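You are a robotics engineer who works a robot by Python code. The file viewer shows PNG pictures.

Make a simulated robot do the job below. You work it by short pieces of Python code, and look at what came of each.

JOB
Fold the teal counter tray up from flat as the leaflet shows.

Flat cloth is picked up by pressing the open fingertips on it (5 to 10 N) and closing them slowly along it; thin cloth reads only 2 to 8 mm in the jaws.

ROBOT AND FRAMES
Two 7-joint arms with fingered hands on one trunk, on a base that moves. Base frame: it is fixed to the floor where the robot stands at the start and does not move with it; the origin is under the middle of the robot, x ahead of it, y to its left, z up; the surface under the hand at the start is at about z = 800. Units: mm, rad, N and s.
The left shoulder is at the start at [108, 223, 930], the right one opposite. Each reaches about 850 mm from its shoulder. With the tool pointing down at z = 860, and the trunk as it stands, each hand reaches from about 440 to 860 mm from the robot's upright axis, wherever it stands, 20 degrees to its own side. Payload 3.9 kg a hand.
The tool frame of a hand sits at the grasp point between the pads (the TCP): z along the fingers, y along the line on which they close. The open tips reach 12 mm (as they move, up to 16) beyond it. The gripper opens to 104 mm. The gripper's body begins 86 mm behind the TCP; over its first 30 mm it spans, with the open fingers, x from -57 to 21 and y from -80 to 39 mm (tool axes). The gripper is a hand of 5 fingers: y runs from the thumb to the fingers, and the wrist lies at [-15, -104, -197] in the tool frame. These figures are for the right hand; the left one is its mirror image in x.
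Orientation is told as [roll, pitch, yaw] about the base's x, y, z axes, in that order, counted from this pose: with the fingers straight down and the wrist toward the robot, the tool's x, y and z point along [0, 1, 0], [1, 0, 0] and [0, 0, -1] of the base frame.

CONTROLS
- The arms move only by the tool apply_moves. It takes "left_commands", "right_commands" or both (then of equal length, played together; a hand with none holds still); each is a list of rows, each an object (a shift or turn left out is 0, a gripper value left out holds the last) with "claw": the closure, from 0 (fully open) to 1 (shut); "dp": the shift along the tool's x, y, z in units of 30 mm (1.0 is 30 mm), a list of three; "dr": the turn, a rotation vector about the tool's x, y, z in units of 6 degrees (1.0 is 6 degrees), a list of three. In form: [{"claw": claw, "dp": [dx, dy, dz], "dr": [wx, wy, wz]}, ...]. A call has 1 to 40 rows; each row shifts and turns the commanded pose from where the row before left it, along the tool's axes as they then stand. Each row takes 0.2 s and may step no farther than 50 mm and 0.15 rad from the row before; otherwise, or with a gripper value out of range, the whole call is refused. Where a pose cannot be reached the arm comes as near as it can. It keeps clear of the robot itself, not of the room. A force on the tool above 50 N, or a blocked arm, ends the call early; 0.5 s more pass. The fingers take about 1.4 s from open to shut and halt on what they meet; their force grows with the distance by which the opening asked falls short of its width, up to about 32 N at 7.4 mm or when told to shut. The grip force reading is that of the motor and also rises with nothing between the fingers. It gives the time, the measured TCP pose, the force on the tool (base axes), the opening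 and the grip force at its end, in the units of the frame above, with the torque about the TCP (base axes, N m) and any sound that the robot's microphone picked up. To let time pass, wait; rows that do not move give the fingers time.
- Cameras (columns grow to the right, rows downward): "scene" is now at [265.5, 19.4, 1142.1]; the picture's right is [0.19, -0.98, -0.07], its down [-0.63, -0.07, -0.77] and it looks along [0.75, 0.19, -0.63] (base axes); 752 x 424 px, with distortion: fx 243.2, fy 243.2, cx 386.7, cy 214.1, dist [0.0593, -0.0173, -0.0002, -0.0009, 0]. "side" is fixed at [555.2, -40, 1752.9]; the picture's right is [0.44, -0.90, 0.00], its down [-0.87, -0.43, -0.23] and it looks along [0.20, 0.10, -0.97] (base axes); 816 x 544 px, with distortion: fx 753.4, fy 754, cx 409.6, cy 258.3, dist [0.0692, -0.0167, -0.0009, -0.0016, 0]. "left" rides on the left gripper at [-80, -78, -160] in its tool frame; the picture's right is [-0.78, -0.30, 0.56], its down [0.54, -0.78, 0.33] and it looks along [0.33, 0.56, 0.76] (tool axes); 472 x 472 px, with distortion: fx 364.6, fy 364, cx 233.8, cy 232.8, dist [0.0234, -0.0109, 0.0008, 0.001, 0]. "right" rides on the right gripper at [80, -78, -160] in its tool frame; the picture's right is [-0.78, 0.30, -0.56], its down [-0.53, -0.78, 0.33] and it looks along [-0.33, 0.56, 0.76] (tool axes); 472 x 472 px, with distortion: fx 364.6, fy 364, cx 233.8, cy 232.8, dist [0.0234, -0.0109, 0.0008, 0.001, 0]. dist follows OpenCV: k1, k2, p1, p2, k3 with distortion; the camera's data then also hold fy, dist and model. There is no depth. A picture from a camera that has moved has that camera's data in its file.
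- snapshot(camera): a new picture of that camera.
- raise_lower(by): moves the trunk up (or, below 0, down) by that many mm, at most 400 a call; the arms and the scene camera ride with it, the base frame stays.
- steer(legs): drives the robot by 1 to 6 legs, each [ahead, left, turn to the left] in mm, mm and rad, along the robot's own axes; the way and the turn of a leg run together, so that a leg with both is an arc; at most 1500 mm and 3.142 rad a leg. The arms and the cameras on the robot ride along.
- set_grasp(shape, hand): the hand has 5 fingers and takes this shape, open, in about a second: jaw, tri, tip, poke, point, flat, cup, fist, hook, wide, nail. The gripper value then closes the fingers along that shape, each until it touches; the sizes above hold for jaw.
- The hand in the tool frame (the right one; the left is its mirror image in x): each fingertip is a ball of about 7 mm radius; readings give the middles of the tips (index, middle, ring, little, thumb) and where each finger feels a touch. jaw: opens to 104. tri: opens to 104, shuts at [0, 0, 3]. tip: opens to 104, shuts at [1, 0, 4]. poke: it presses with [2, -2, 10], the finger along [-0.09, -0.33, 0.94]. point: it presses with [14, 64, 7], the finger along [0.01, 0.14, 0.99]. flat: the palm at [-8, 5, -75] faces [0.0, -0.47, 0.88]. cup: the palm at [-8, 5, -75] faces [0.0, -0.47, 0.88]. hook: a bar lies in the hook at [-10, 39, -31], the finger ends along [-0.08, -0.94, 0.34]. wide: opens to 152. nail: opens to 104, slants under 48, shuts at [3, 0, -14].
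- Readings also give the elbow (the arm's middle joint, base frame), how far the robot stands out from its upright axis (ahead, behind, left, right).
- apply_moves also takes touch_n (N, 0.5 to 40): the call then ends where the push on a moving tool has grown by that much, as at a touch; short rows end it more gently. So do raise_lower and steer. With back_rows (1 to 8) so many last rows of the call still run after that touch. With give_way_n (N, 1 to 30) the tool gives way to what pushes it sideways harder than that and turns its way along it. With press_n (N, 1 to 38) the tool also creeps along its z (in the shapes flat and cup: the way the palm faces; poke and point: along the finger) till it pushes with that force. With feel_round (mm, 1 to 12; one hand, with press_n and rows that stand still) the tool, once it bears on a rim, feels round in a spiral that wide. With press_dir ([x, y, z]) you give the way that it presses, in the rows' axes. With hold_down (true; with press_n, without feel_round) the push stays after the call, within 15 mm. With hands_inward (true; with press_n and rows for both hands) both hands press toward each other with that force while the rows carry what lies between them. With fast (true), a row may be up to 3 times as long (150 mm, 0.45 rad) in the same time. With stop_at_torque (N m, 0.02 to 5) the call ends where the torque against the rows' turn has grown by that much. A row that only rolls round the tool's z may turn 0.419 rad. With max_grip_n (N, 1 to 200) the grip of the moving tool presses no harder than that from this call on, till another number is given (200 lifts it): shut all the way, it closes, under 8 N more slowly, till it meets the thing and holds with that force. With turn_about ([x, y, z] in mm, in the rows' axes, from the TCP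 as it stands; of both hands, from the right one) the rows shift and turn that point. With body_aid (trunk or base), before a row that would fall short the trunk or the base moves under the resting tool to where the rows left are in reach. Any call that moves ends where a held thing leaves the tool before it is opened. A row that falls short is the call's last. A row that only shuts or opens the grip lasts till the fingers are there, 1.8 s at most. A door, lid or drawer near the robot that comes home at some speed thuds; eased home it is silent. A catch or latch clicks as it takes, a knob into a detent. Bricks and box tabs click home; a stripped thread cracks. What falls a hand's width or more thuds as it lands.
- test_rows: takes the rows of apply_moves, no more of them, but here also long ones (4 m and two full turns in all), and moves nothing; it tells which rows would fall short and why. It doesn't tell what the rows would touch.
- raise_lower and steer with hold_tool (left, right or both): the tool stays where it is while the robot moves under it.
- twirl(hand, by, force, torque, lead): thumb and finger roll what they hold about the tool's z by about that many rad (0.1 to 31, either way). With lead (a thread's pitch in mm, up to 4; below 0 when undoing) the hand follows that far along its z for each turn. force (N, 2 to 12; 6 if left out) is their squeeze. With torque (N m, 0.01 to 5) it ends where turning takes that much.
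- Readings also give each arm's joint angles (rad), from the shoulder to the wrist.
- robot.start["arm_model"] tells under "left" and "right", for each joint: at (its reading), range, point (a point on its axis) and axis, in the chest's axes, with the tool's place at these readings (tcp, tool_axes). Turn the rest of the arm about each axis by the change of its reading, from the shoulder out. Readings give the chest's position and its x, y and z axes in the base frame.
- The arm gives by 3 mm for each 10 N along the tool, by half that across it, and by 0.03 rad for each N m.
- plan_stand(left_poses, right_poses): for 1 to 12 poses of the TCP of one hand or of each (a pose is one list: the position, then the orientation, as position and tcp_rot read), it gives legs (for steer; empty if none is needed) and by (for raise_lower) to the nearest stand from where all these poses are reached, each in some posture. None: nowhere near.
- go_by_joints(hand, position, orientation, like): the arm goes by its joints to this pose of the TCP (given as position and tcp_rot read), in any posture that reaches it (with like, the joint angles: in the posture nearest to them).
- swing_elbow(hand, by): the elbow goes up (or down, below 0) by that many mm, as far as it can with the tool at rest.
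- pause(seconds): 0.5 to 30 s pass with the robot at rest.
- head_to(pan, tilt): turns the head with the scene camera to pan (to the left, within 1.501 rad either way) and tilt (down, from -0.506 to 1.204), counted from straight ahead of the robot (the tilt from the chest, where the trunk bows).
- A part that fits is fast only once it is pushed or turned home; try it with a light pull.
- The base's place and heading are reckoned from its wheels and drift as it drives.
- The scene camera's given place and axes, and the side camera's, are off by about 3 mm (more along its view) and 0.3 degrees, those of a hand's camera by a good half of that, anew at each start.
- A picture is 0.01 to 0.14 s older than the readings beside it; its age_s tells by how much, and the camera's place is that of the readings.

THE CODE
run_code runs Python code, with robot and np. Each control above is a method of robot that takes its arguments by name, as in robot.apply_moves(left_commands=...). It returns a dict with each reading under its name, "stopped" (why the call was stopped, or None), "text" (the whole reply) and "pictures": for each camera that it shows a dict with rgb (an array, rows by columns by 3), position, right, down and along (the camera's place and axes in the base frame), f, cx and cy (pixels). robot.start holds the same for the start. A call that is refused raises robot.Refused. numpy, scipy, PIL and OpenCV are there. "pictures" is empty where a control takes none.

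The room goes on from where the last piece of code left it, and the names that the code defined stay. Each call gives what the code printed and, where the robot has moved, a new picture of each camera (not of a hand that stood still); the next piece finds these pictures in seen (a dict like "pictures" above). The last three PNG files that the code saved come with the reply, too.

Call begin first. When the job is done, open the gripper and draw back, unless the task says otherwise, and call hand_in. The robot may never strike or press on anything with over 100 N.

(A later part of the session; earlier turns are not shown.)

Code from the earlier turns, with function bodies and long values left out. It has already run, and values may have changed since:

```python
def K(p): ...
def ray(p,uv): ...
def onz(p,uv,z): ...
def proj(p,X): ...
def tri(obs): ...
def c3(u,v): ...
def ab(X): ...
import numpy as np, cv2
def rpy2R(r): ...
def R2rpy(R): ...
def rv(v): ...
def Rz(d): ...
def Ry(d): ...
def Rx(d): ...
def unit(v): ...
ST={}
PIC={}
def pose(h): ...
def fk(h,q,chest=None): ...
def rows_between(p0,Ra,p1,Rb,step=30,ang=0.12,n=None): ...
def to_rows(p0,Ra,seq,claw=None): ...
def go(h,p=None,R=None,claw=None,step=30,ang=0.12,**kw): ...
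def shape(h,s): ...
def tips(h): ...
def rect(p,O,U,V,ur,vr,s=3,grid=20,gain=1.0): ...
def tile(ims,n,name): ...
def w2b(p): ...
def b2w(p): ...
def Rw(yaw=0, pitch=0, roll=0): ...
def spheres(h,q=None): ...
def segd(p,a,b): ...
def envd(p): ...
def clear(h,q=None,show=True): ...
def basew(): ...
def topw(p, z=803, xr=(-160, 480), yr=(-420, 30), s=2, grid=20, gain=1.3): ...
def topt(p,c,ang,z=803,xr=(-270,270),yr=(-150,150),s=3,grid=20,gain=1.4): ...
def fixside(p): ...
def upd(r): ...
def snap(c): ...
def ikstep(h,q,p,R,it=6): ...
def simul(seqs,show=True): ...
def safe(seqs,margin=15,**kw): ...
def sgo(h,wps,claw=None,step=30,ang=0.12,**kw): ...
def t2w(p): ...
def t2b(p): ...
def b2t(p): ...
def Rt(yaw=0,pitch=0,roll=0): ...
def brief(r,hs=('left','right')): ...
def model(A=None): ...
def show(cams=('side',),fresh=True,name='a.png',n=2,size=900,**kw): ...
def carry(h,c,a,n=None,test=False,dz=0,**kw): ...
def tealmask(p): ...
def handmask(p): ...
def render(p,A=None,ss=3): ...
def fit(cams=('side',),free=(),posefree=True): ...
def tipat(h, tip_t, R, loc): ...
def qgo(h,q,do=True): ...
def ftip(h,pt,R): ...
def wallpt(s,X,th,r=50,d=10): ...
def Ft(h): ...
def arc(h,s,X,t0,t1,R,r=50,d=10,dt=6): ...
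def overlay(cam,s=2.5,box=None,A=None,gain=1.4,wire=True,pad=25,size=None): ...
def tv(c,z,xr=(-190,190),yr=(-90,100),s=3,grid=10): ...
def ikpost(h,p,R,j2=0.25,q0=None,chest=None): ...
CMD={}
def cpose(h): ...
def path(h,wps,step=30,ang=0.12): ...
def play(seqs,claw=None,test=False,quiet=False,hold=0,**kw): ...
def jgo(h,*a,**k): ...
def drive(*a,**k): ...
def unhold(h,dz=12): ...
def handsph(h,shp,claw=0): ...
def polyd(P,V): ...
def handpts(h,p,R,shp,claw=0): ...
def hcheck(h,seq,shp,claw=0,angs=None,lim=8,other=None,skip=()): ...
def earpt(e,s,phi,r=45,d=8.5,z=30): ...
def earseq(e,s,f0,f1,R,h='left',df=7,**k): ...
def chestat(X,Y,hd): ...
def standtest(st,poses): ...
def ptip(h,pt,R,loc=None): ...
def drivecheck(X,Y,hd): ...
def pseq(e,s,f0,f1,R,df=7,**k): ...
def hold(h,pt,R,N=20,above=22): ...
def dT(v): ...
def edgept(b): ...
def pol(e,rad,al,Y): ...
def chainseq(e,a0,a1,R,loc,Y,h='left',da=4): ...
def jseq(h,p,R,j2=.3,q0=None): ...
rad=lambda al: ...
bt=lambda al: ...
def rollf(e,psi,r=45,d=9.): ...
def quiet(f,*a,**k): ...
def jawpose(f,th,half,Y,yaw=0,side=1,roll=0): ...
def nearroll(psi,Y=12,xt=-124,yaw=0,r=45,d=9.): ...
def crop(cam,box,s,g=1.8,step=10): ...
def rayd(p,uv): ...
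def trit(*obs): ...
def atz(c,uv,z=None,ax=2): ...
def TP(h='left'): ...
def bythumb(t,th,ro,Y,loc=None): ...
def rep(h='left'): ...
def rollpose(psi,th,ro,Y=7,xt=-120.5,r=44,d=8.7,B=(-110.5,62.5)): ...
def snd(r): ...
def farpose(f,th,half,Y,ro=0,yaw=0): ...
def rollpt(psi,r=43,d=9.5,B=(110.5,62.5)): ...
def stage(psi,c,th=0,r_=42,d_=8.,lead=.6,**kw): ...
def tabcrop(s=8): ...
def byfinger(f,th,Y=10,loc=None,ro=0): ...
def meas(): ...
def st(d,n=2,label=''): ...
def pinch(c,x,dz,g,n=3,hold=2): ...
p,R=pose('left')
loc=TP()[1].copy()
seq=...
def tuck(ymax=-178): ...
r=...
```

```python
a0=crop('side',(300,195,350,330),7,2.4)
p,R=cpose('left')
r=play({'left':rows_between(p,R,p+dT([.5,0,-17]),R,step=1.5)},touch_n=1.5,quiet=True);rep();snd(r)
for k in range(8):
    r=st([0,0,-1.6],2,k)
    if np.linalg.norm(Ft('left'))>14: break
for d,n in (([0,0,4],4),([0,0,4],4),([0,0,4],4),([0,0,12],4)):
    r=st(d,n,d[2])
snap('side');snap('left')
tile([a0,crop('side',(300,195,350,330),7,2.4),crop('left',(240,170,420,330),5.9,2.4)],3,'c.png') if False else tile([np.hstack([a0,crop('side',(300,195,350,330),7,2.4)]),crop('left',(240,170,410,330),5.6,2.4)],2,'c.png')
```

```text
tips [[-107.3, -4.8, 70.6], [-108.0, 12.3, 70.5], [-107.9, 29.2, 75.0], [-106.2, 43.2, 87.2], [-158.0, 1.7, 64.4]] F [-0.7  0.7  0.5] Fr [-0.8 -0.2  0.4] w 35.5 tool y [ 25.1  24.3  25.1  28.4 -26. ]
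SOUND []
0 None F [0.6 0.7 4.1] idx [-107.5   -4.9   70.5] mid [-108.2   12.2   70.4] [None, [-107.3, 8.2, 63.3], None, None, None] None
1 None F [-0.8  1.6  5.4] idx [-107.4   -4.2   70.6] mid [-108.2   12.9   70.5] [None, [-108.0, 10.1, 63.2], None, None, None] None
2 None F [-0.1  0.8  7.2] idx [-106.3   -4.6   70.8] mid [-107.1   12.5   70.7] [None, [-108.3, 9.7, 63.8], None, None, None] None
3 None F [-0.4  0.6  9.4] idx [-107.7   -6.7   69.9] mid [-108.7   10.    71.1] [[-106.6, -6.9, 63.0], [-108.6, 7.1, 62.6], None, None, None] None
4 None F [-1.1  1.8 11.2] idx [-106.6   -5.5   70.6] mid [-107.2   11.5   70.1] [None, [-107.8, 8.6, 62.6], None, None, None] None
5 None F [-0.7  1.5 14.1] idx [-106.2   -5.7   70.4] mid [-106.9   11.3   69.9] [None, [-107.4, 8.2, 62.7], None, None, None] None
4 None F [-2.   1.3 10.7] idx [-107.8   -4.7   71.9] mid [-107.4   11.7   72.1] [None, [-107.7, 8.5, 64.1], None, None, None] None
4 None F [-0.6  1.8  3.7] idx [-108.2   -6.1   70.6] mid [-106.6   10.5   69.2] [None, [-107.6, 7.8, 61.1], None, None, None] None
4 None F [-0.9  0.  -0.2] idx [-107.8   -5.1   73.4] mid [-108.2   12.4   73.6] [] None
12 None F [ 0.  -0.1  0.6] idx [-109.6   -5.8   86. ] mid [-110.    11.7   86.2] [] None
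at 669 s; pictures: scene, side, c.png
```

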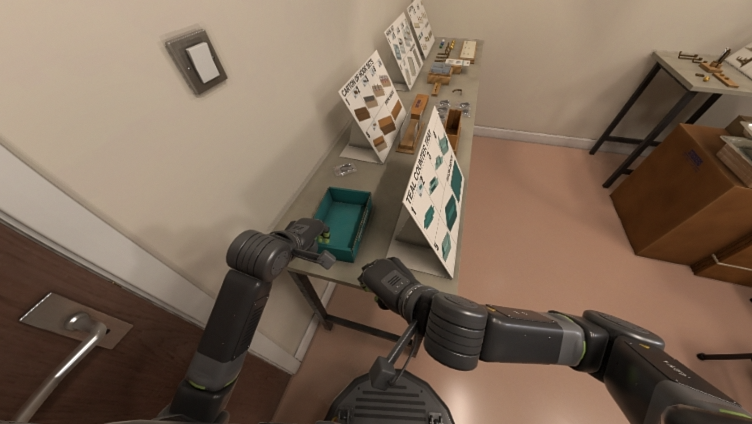

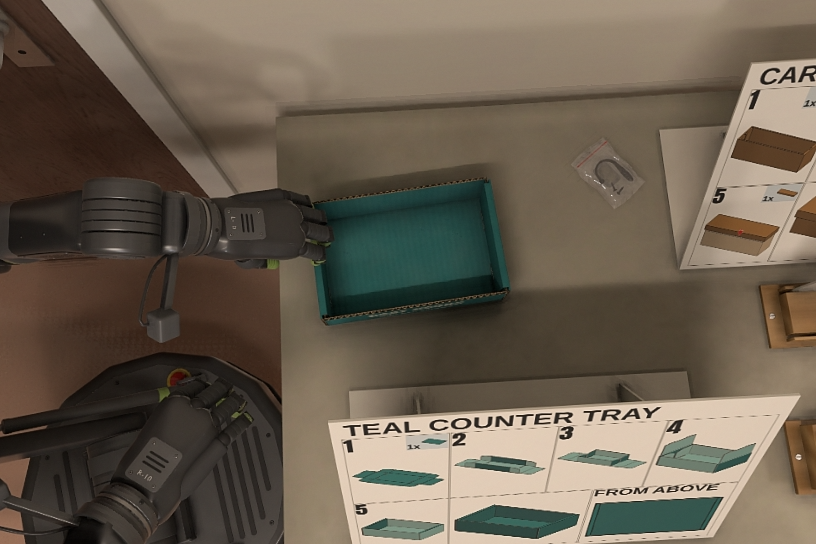

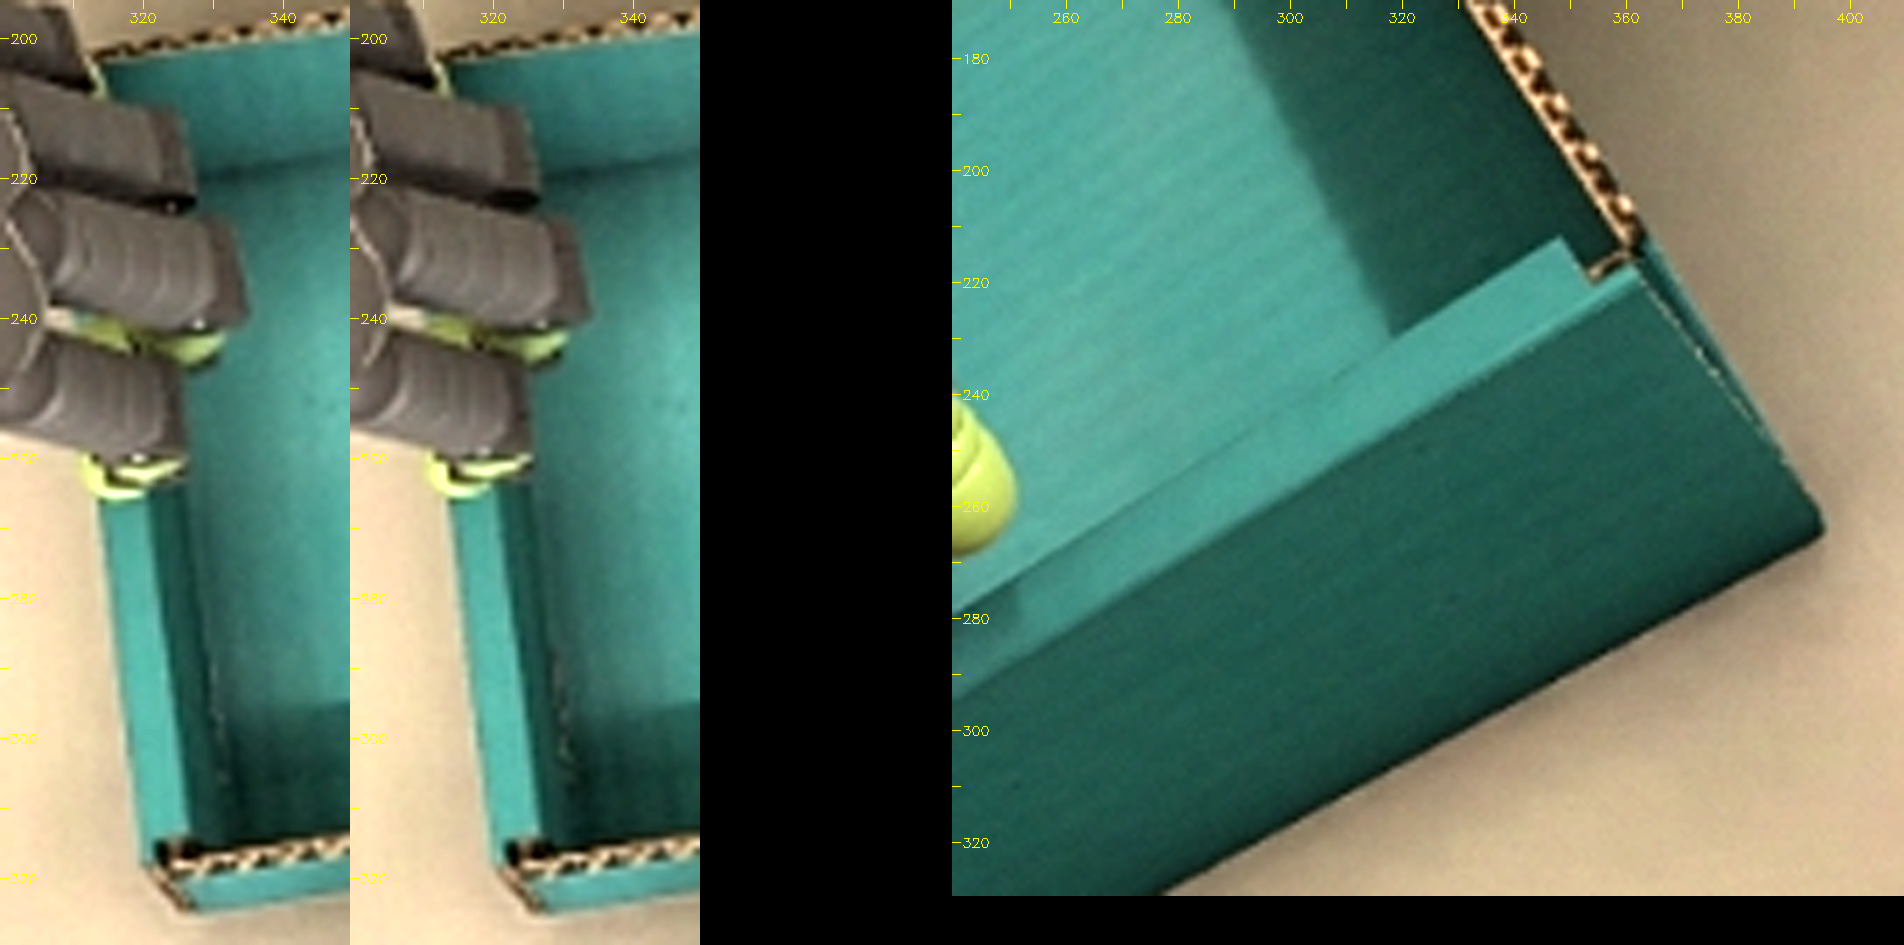

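```python
r=safe({'left':path('left',[(t2b([-150,10,150]),Rt(0,12))],step=20)},margin=24,quiet=True);tuck()
for c in ('side','scene','left','right'): snap(c)
tile([crop('side',(295,170,520,335),8.5,2.0)],1,'c.png')
tile([crop('left',(130,40,420,330),3.3,2.2),crop('right',(60,40,350,330),3.3,2.0)],2,'b.png')
```

```text
sim n=4 err=0.0 {'l-handle': (74, 'fore', 3), 'self': (42, 'cam/palm', 0)} {'left': [0.1, 0.3, -0.1, 2.4, 0.3, -1.6, 0.2]}
  elbow [-318.7 -177.9  900.4] {'handle': (86, 'fore')}
at 671 s; pictures: scene, left, side, c.png, b.png
```

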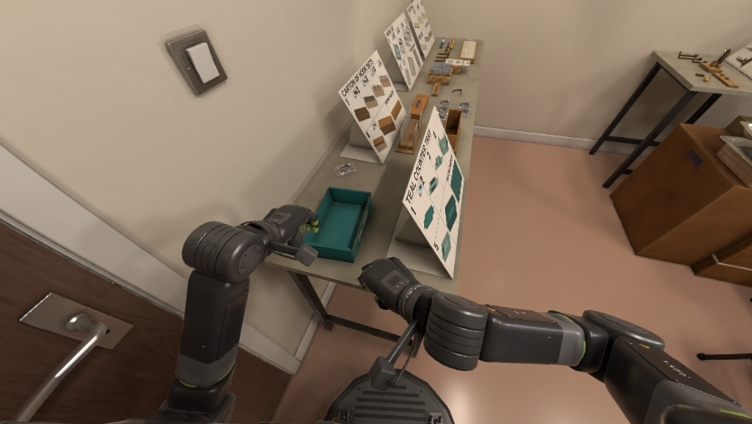

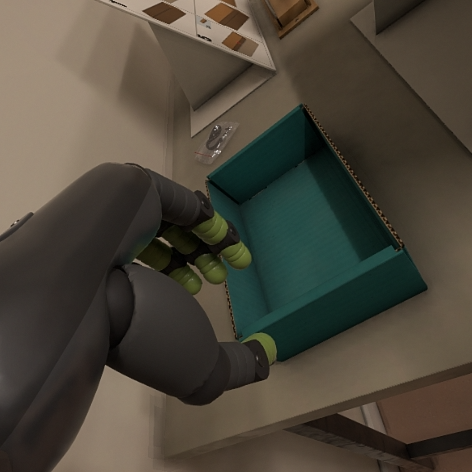

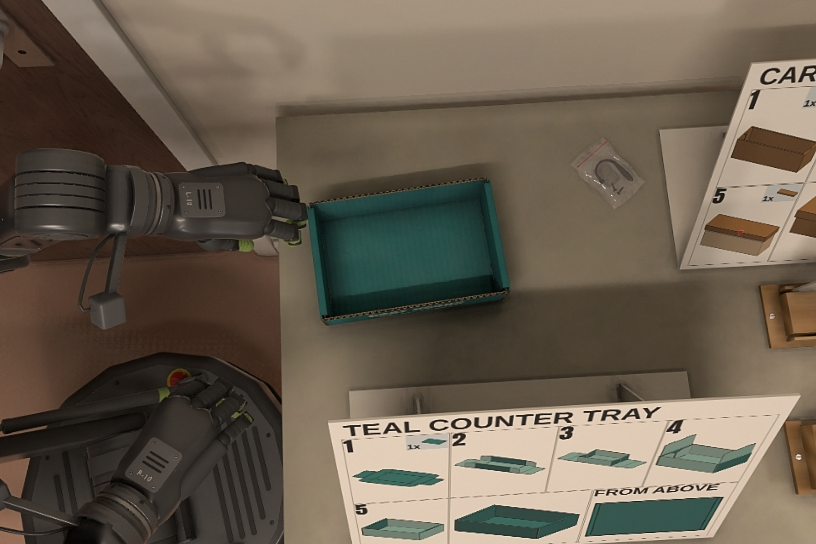

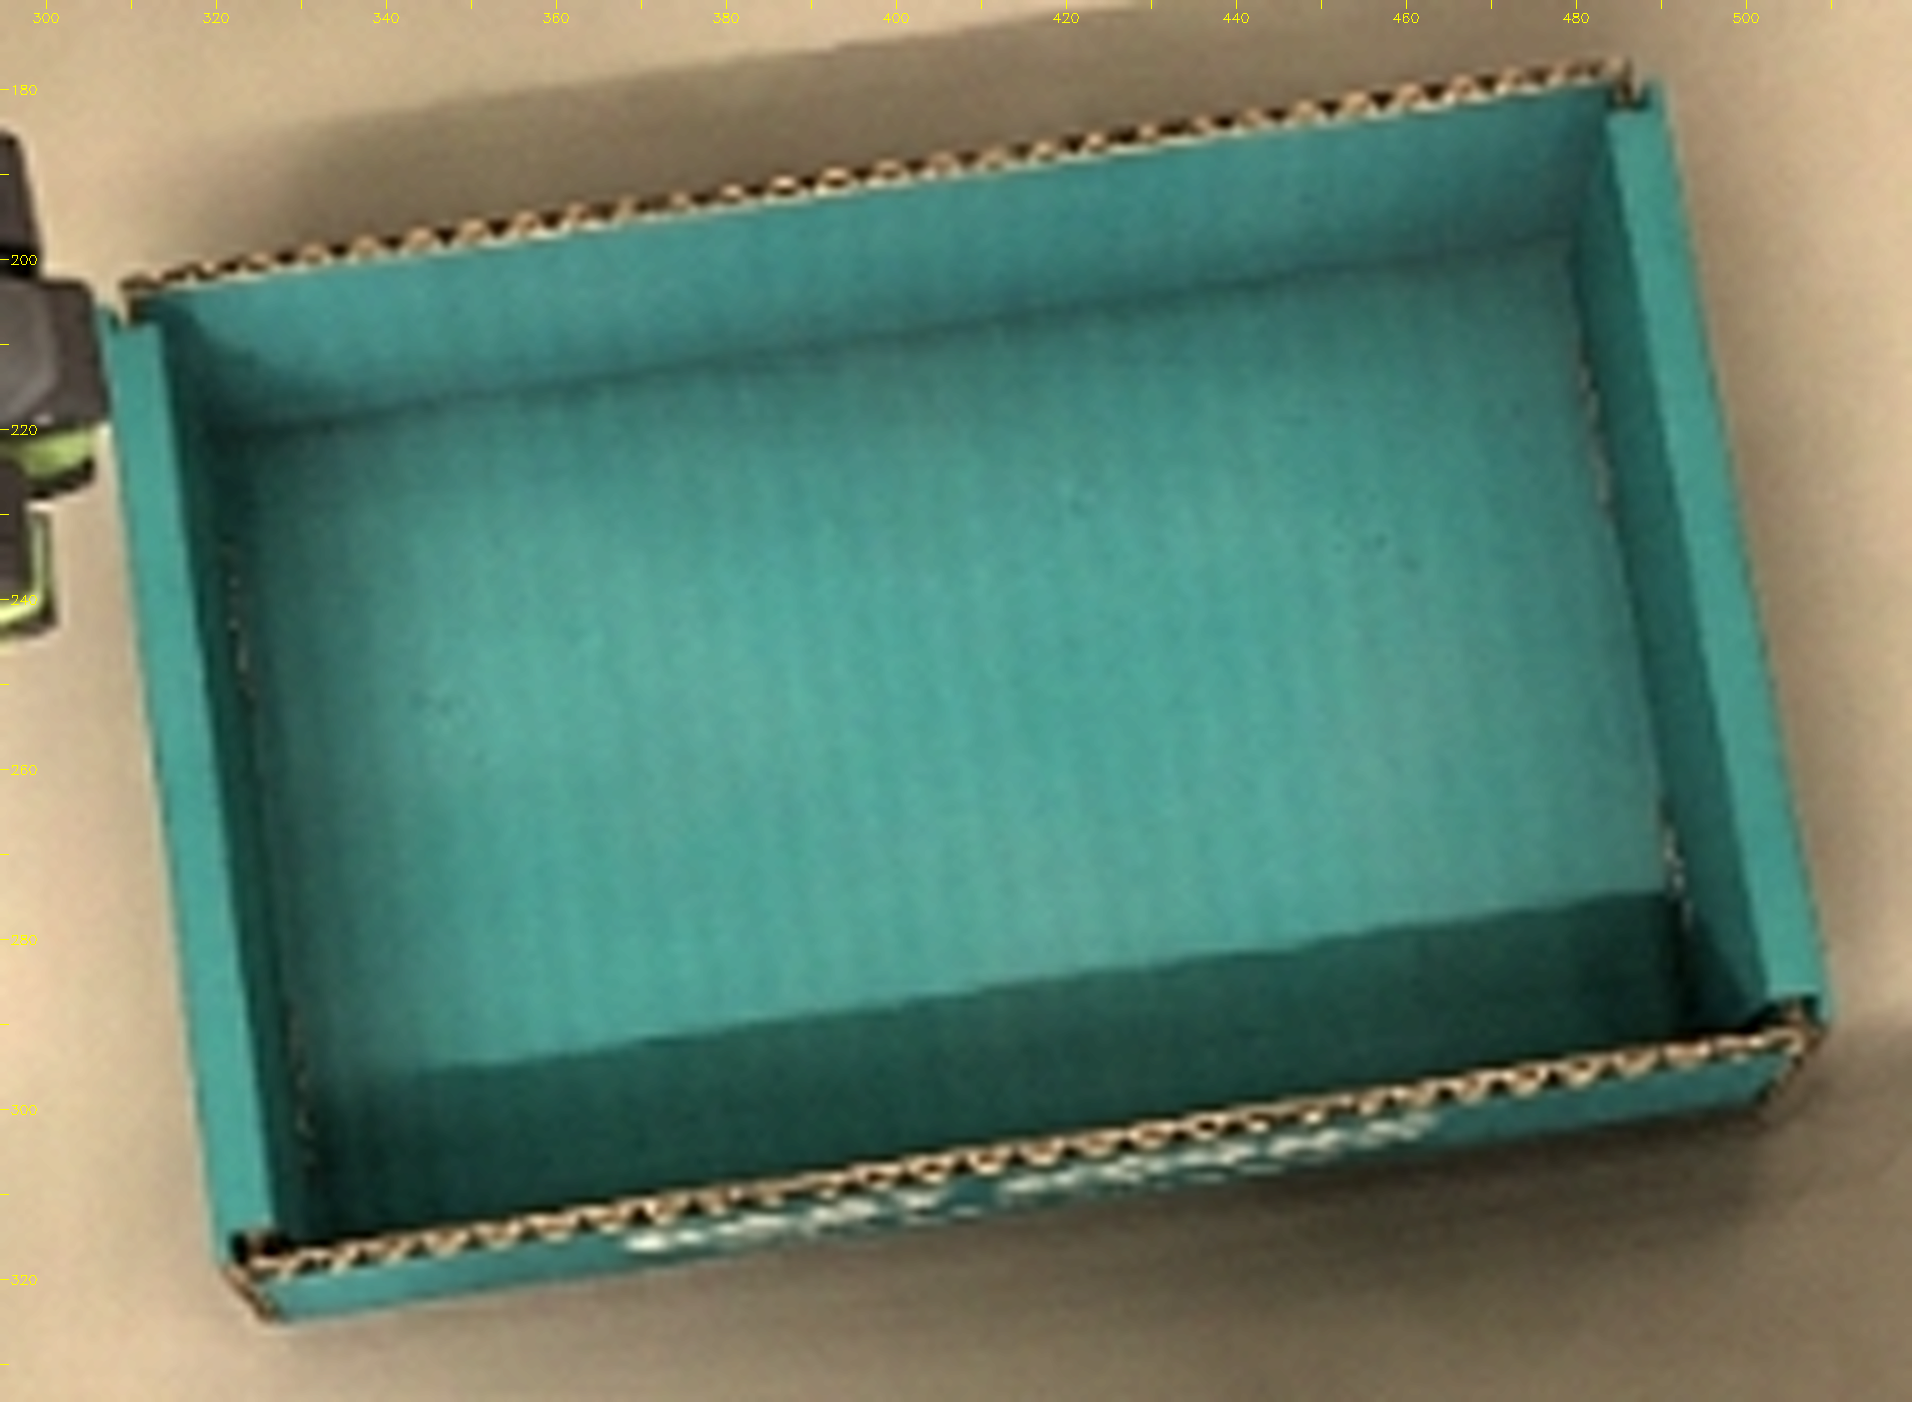

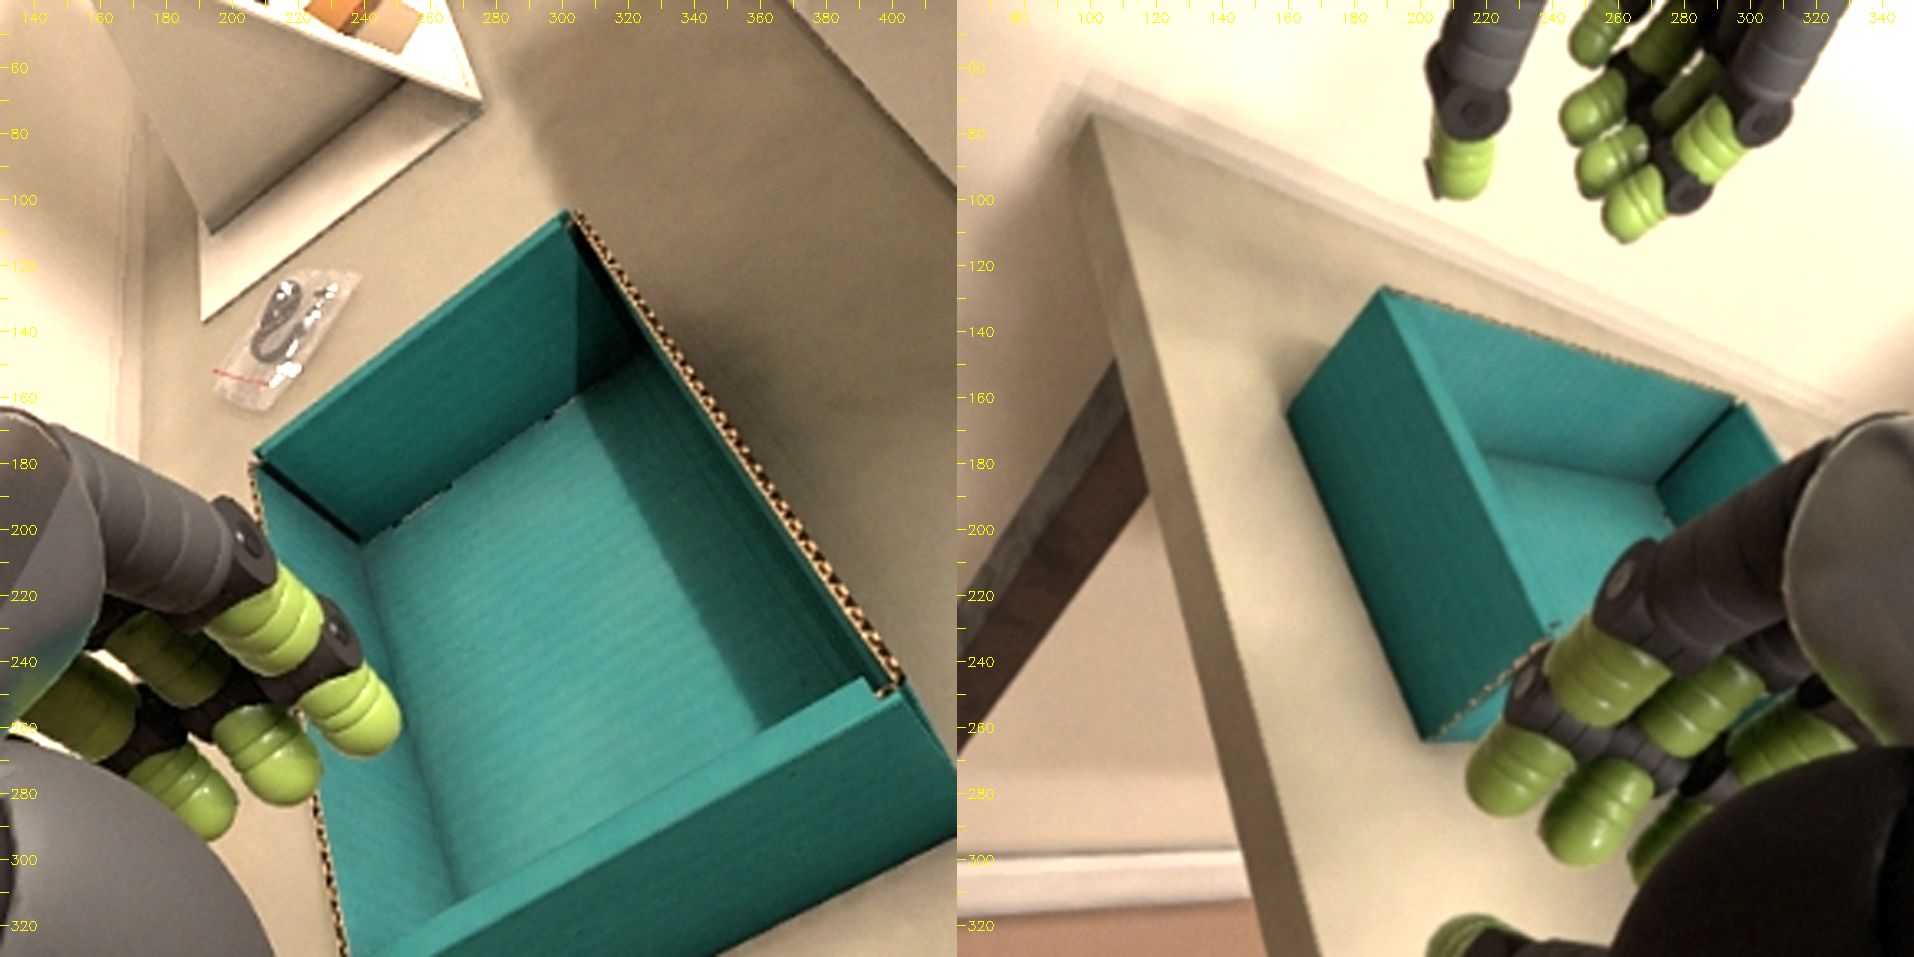

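```python
m=drivecheck(-440,-520,13)
assert m>30
r=drive(-440,-520,13)
r=play({h:[pose(h)]*2 for h in ('left','right')},claw={'left':0,'right':0},hold=6,max_grip_n=200);snd(r)
r=upd(robot.pause(seconds=10));snd(r)
for c in ('side','scene'): snap(c)
s0=robot.start['pictures']['side']['rgb']
tile([s0,PIC['side']['rgb']],2,'b.png')
tile([crop('side',(295,170,520,335),4.2,2.0),crop('side',(330,390,800,544),2,1.2)],2,'c.png')
```

```text
drivecheck {} {'left': array([-276.4,   -1.2,  152.6]), 'right': array([-362.6, -172.6,  126.2])}
None (array([-440.3, -517.7]), np.float64(13.19098190170709))
t=679.8 stop=None
 l W=[-105.4 -233.7  956.5] ypr=[ 5.3 12.2 -0.2] F=[0.  0.4 0.1] w=103.5 gf=0.1 el=[-446. -198.  899.] idxT=[-220.    -4.   162.1] clr={}
 r W=[-177.3 -412.9  930. ] ypr=[56.4 17.9 -0.1] F=[-0.1 -0.5  0.1] w=97.1 gf=0.0 el=[-175. -820.  968.] idxT=[-333.4 -124.6  140.4] clr={}
SOUND []
SOUND []
at 690 s; pictures: scene, right, left, side, b.png, c.png
```

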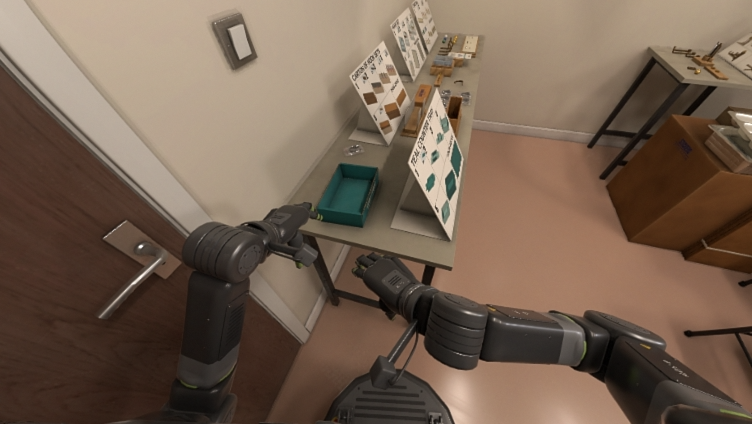

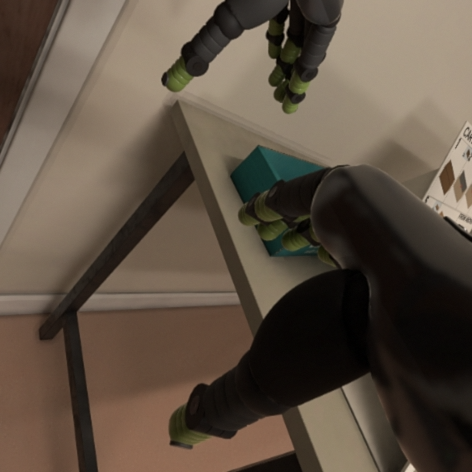

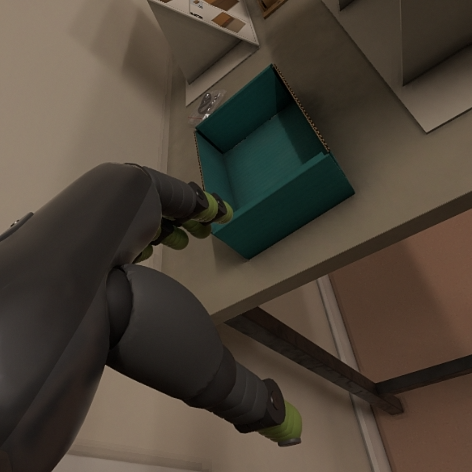

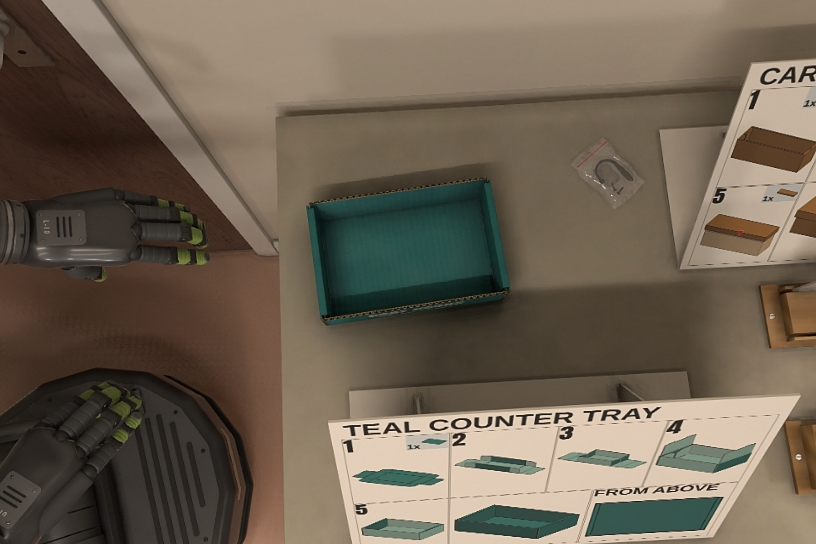

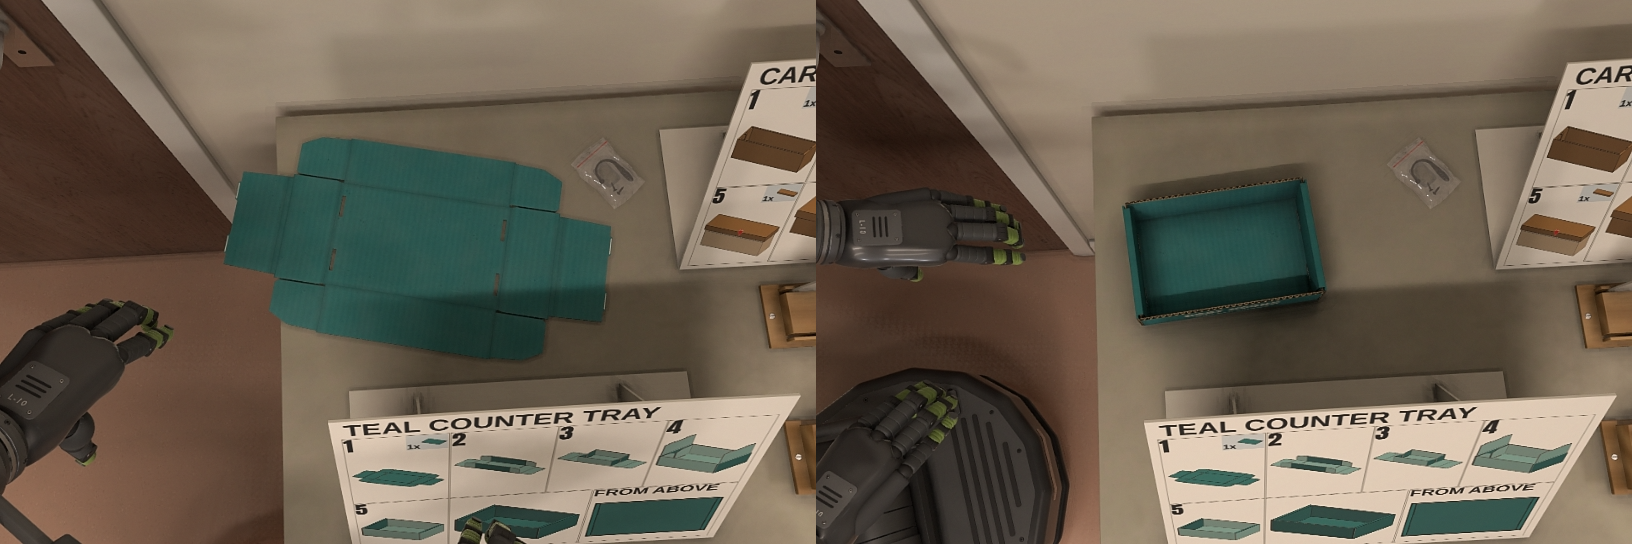

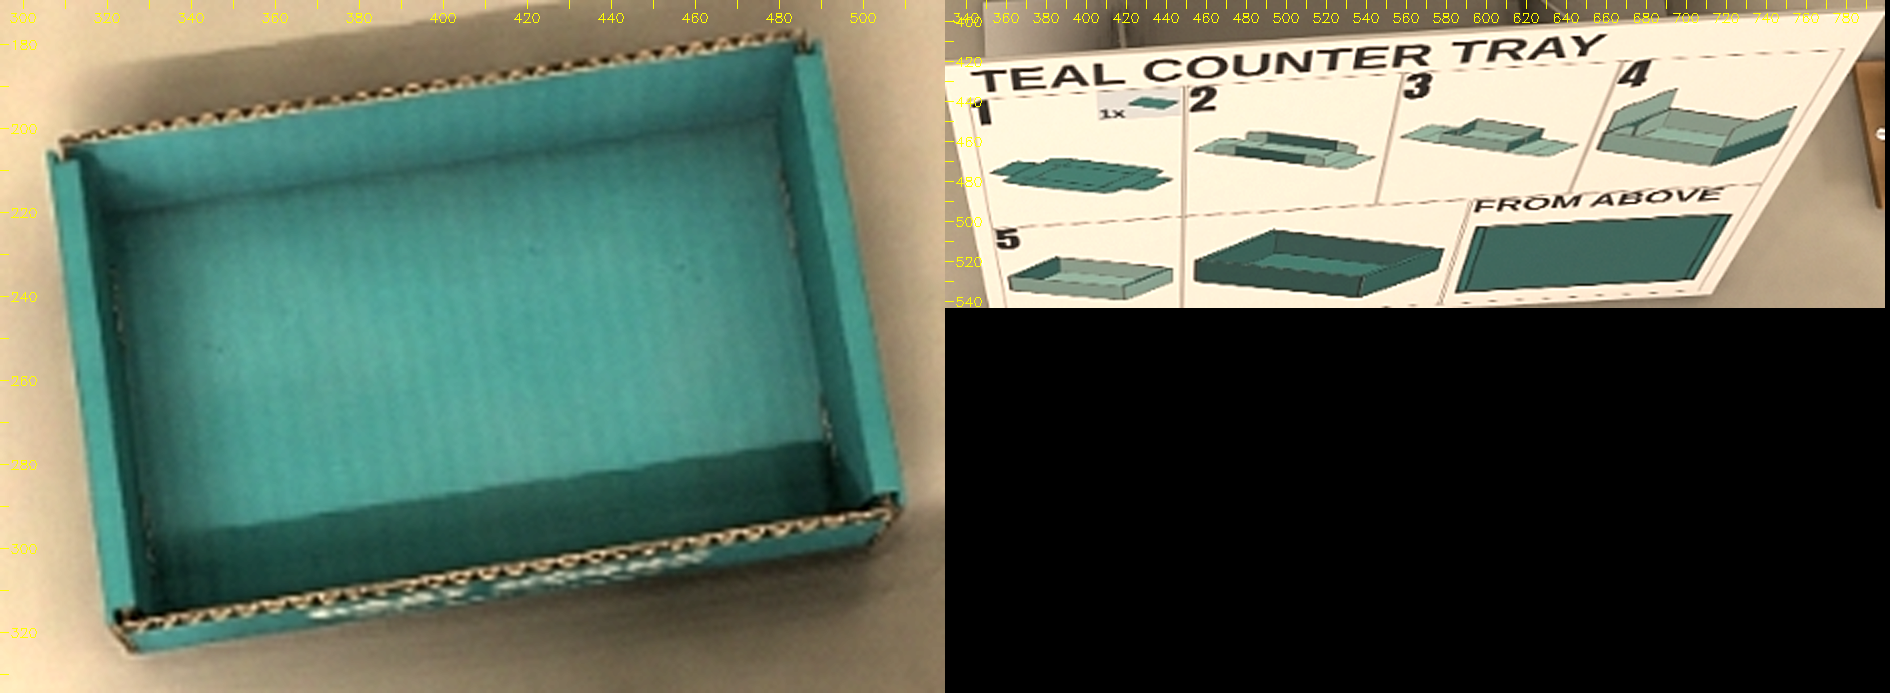

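Request:
hand_in()

```text
Handed in.
```

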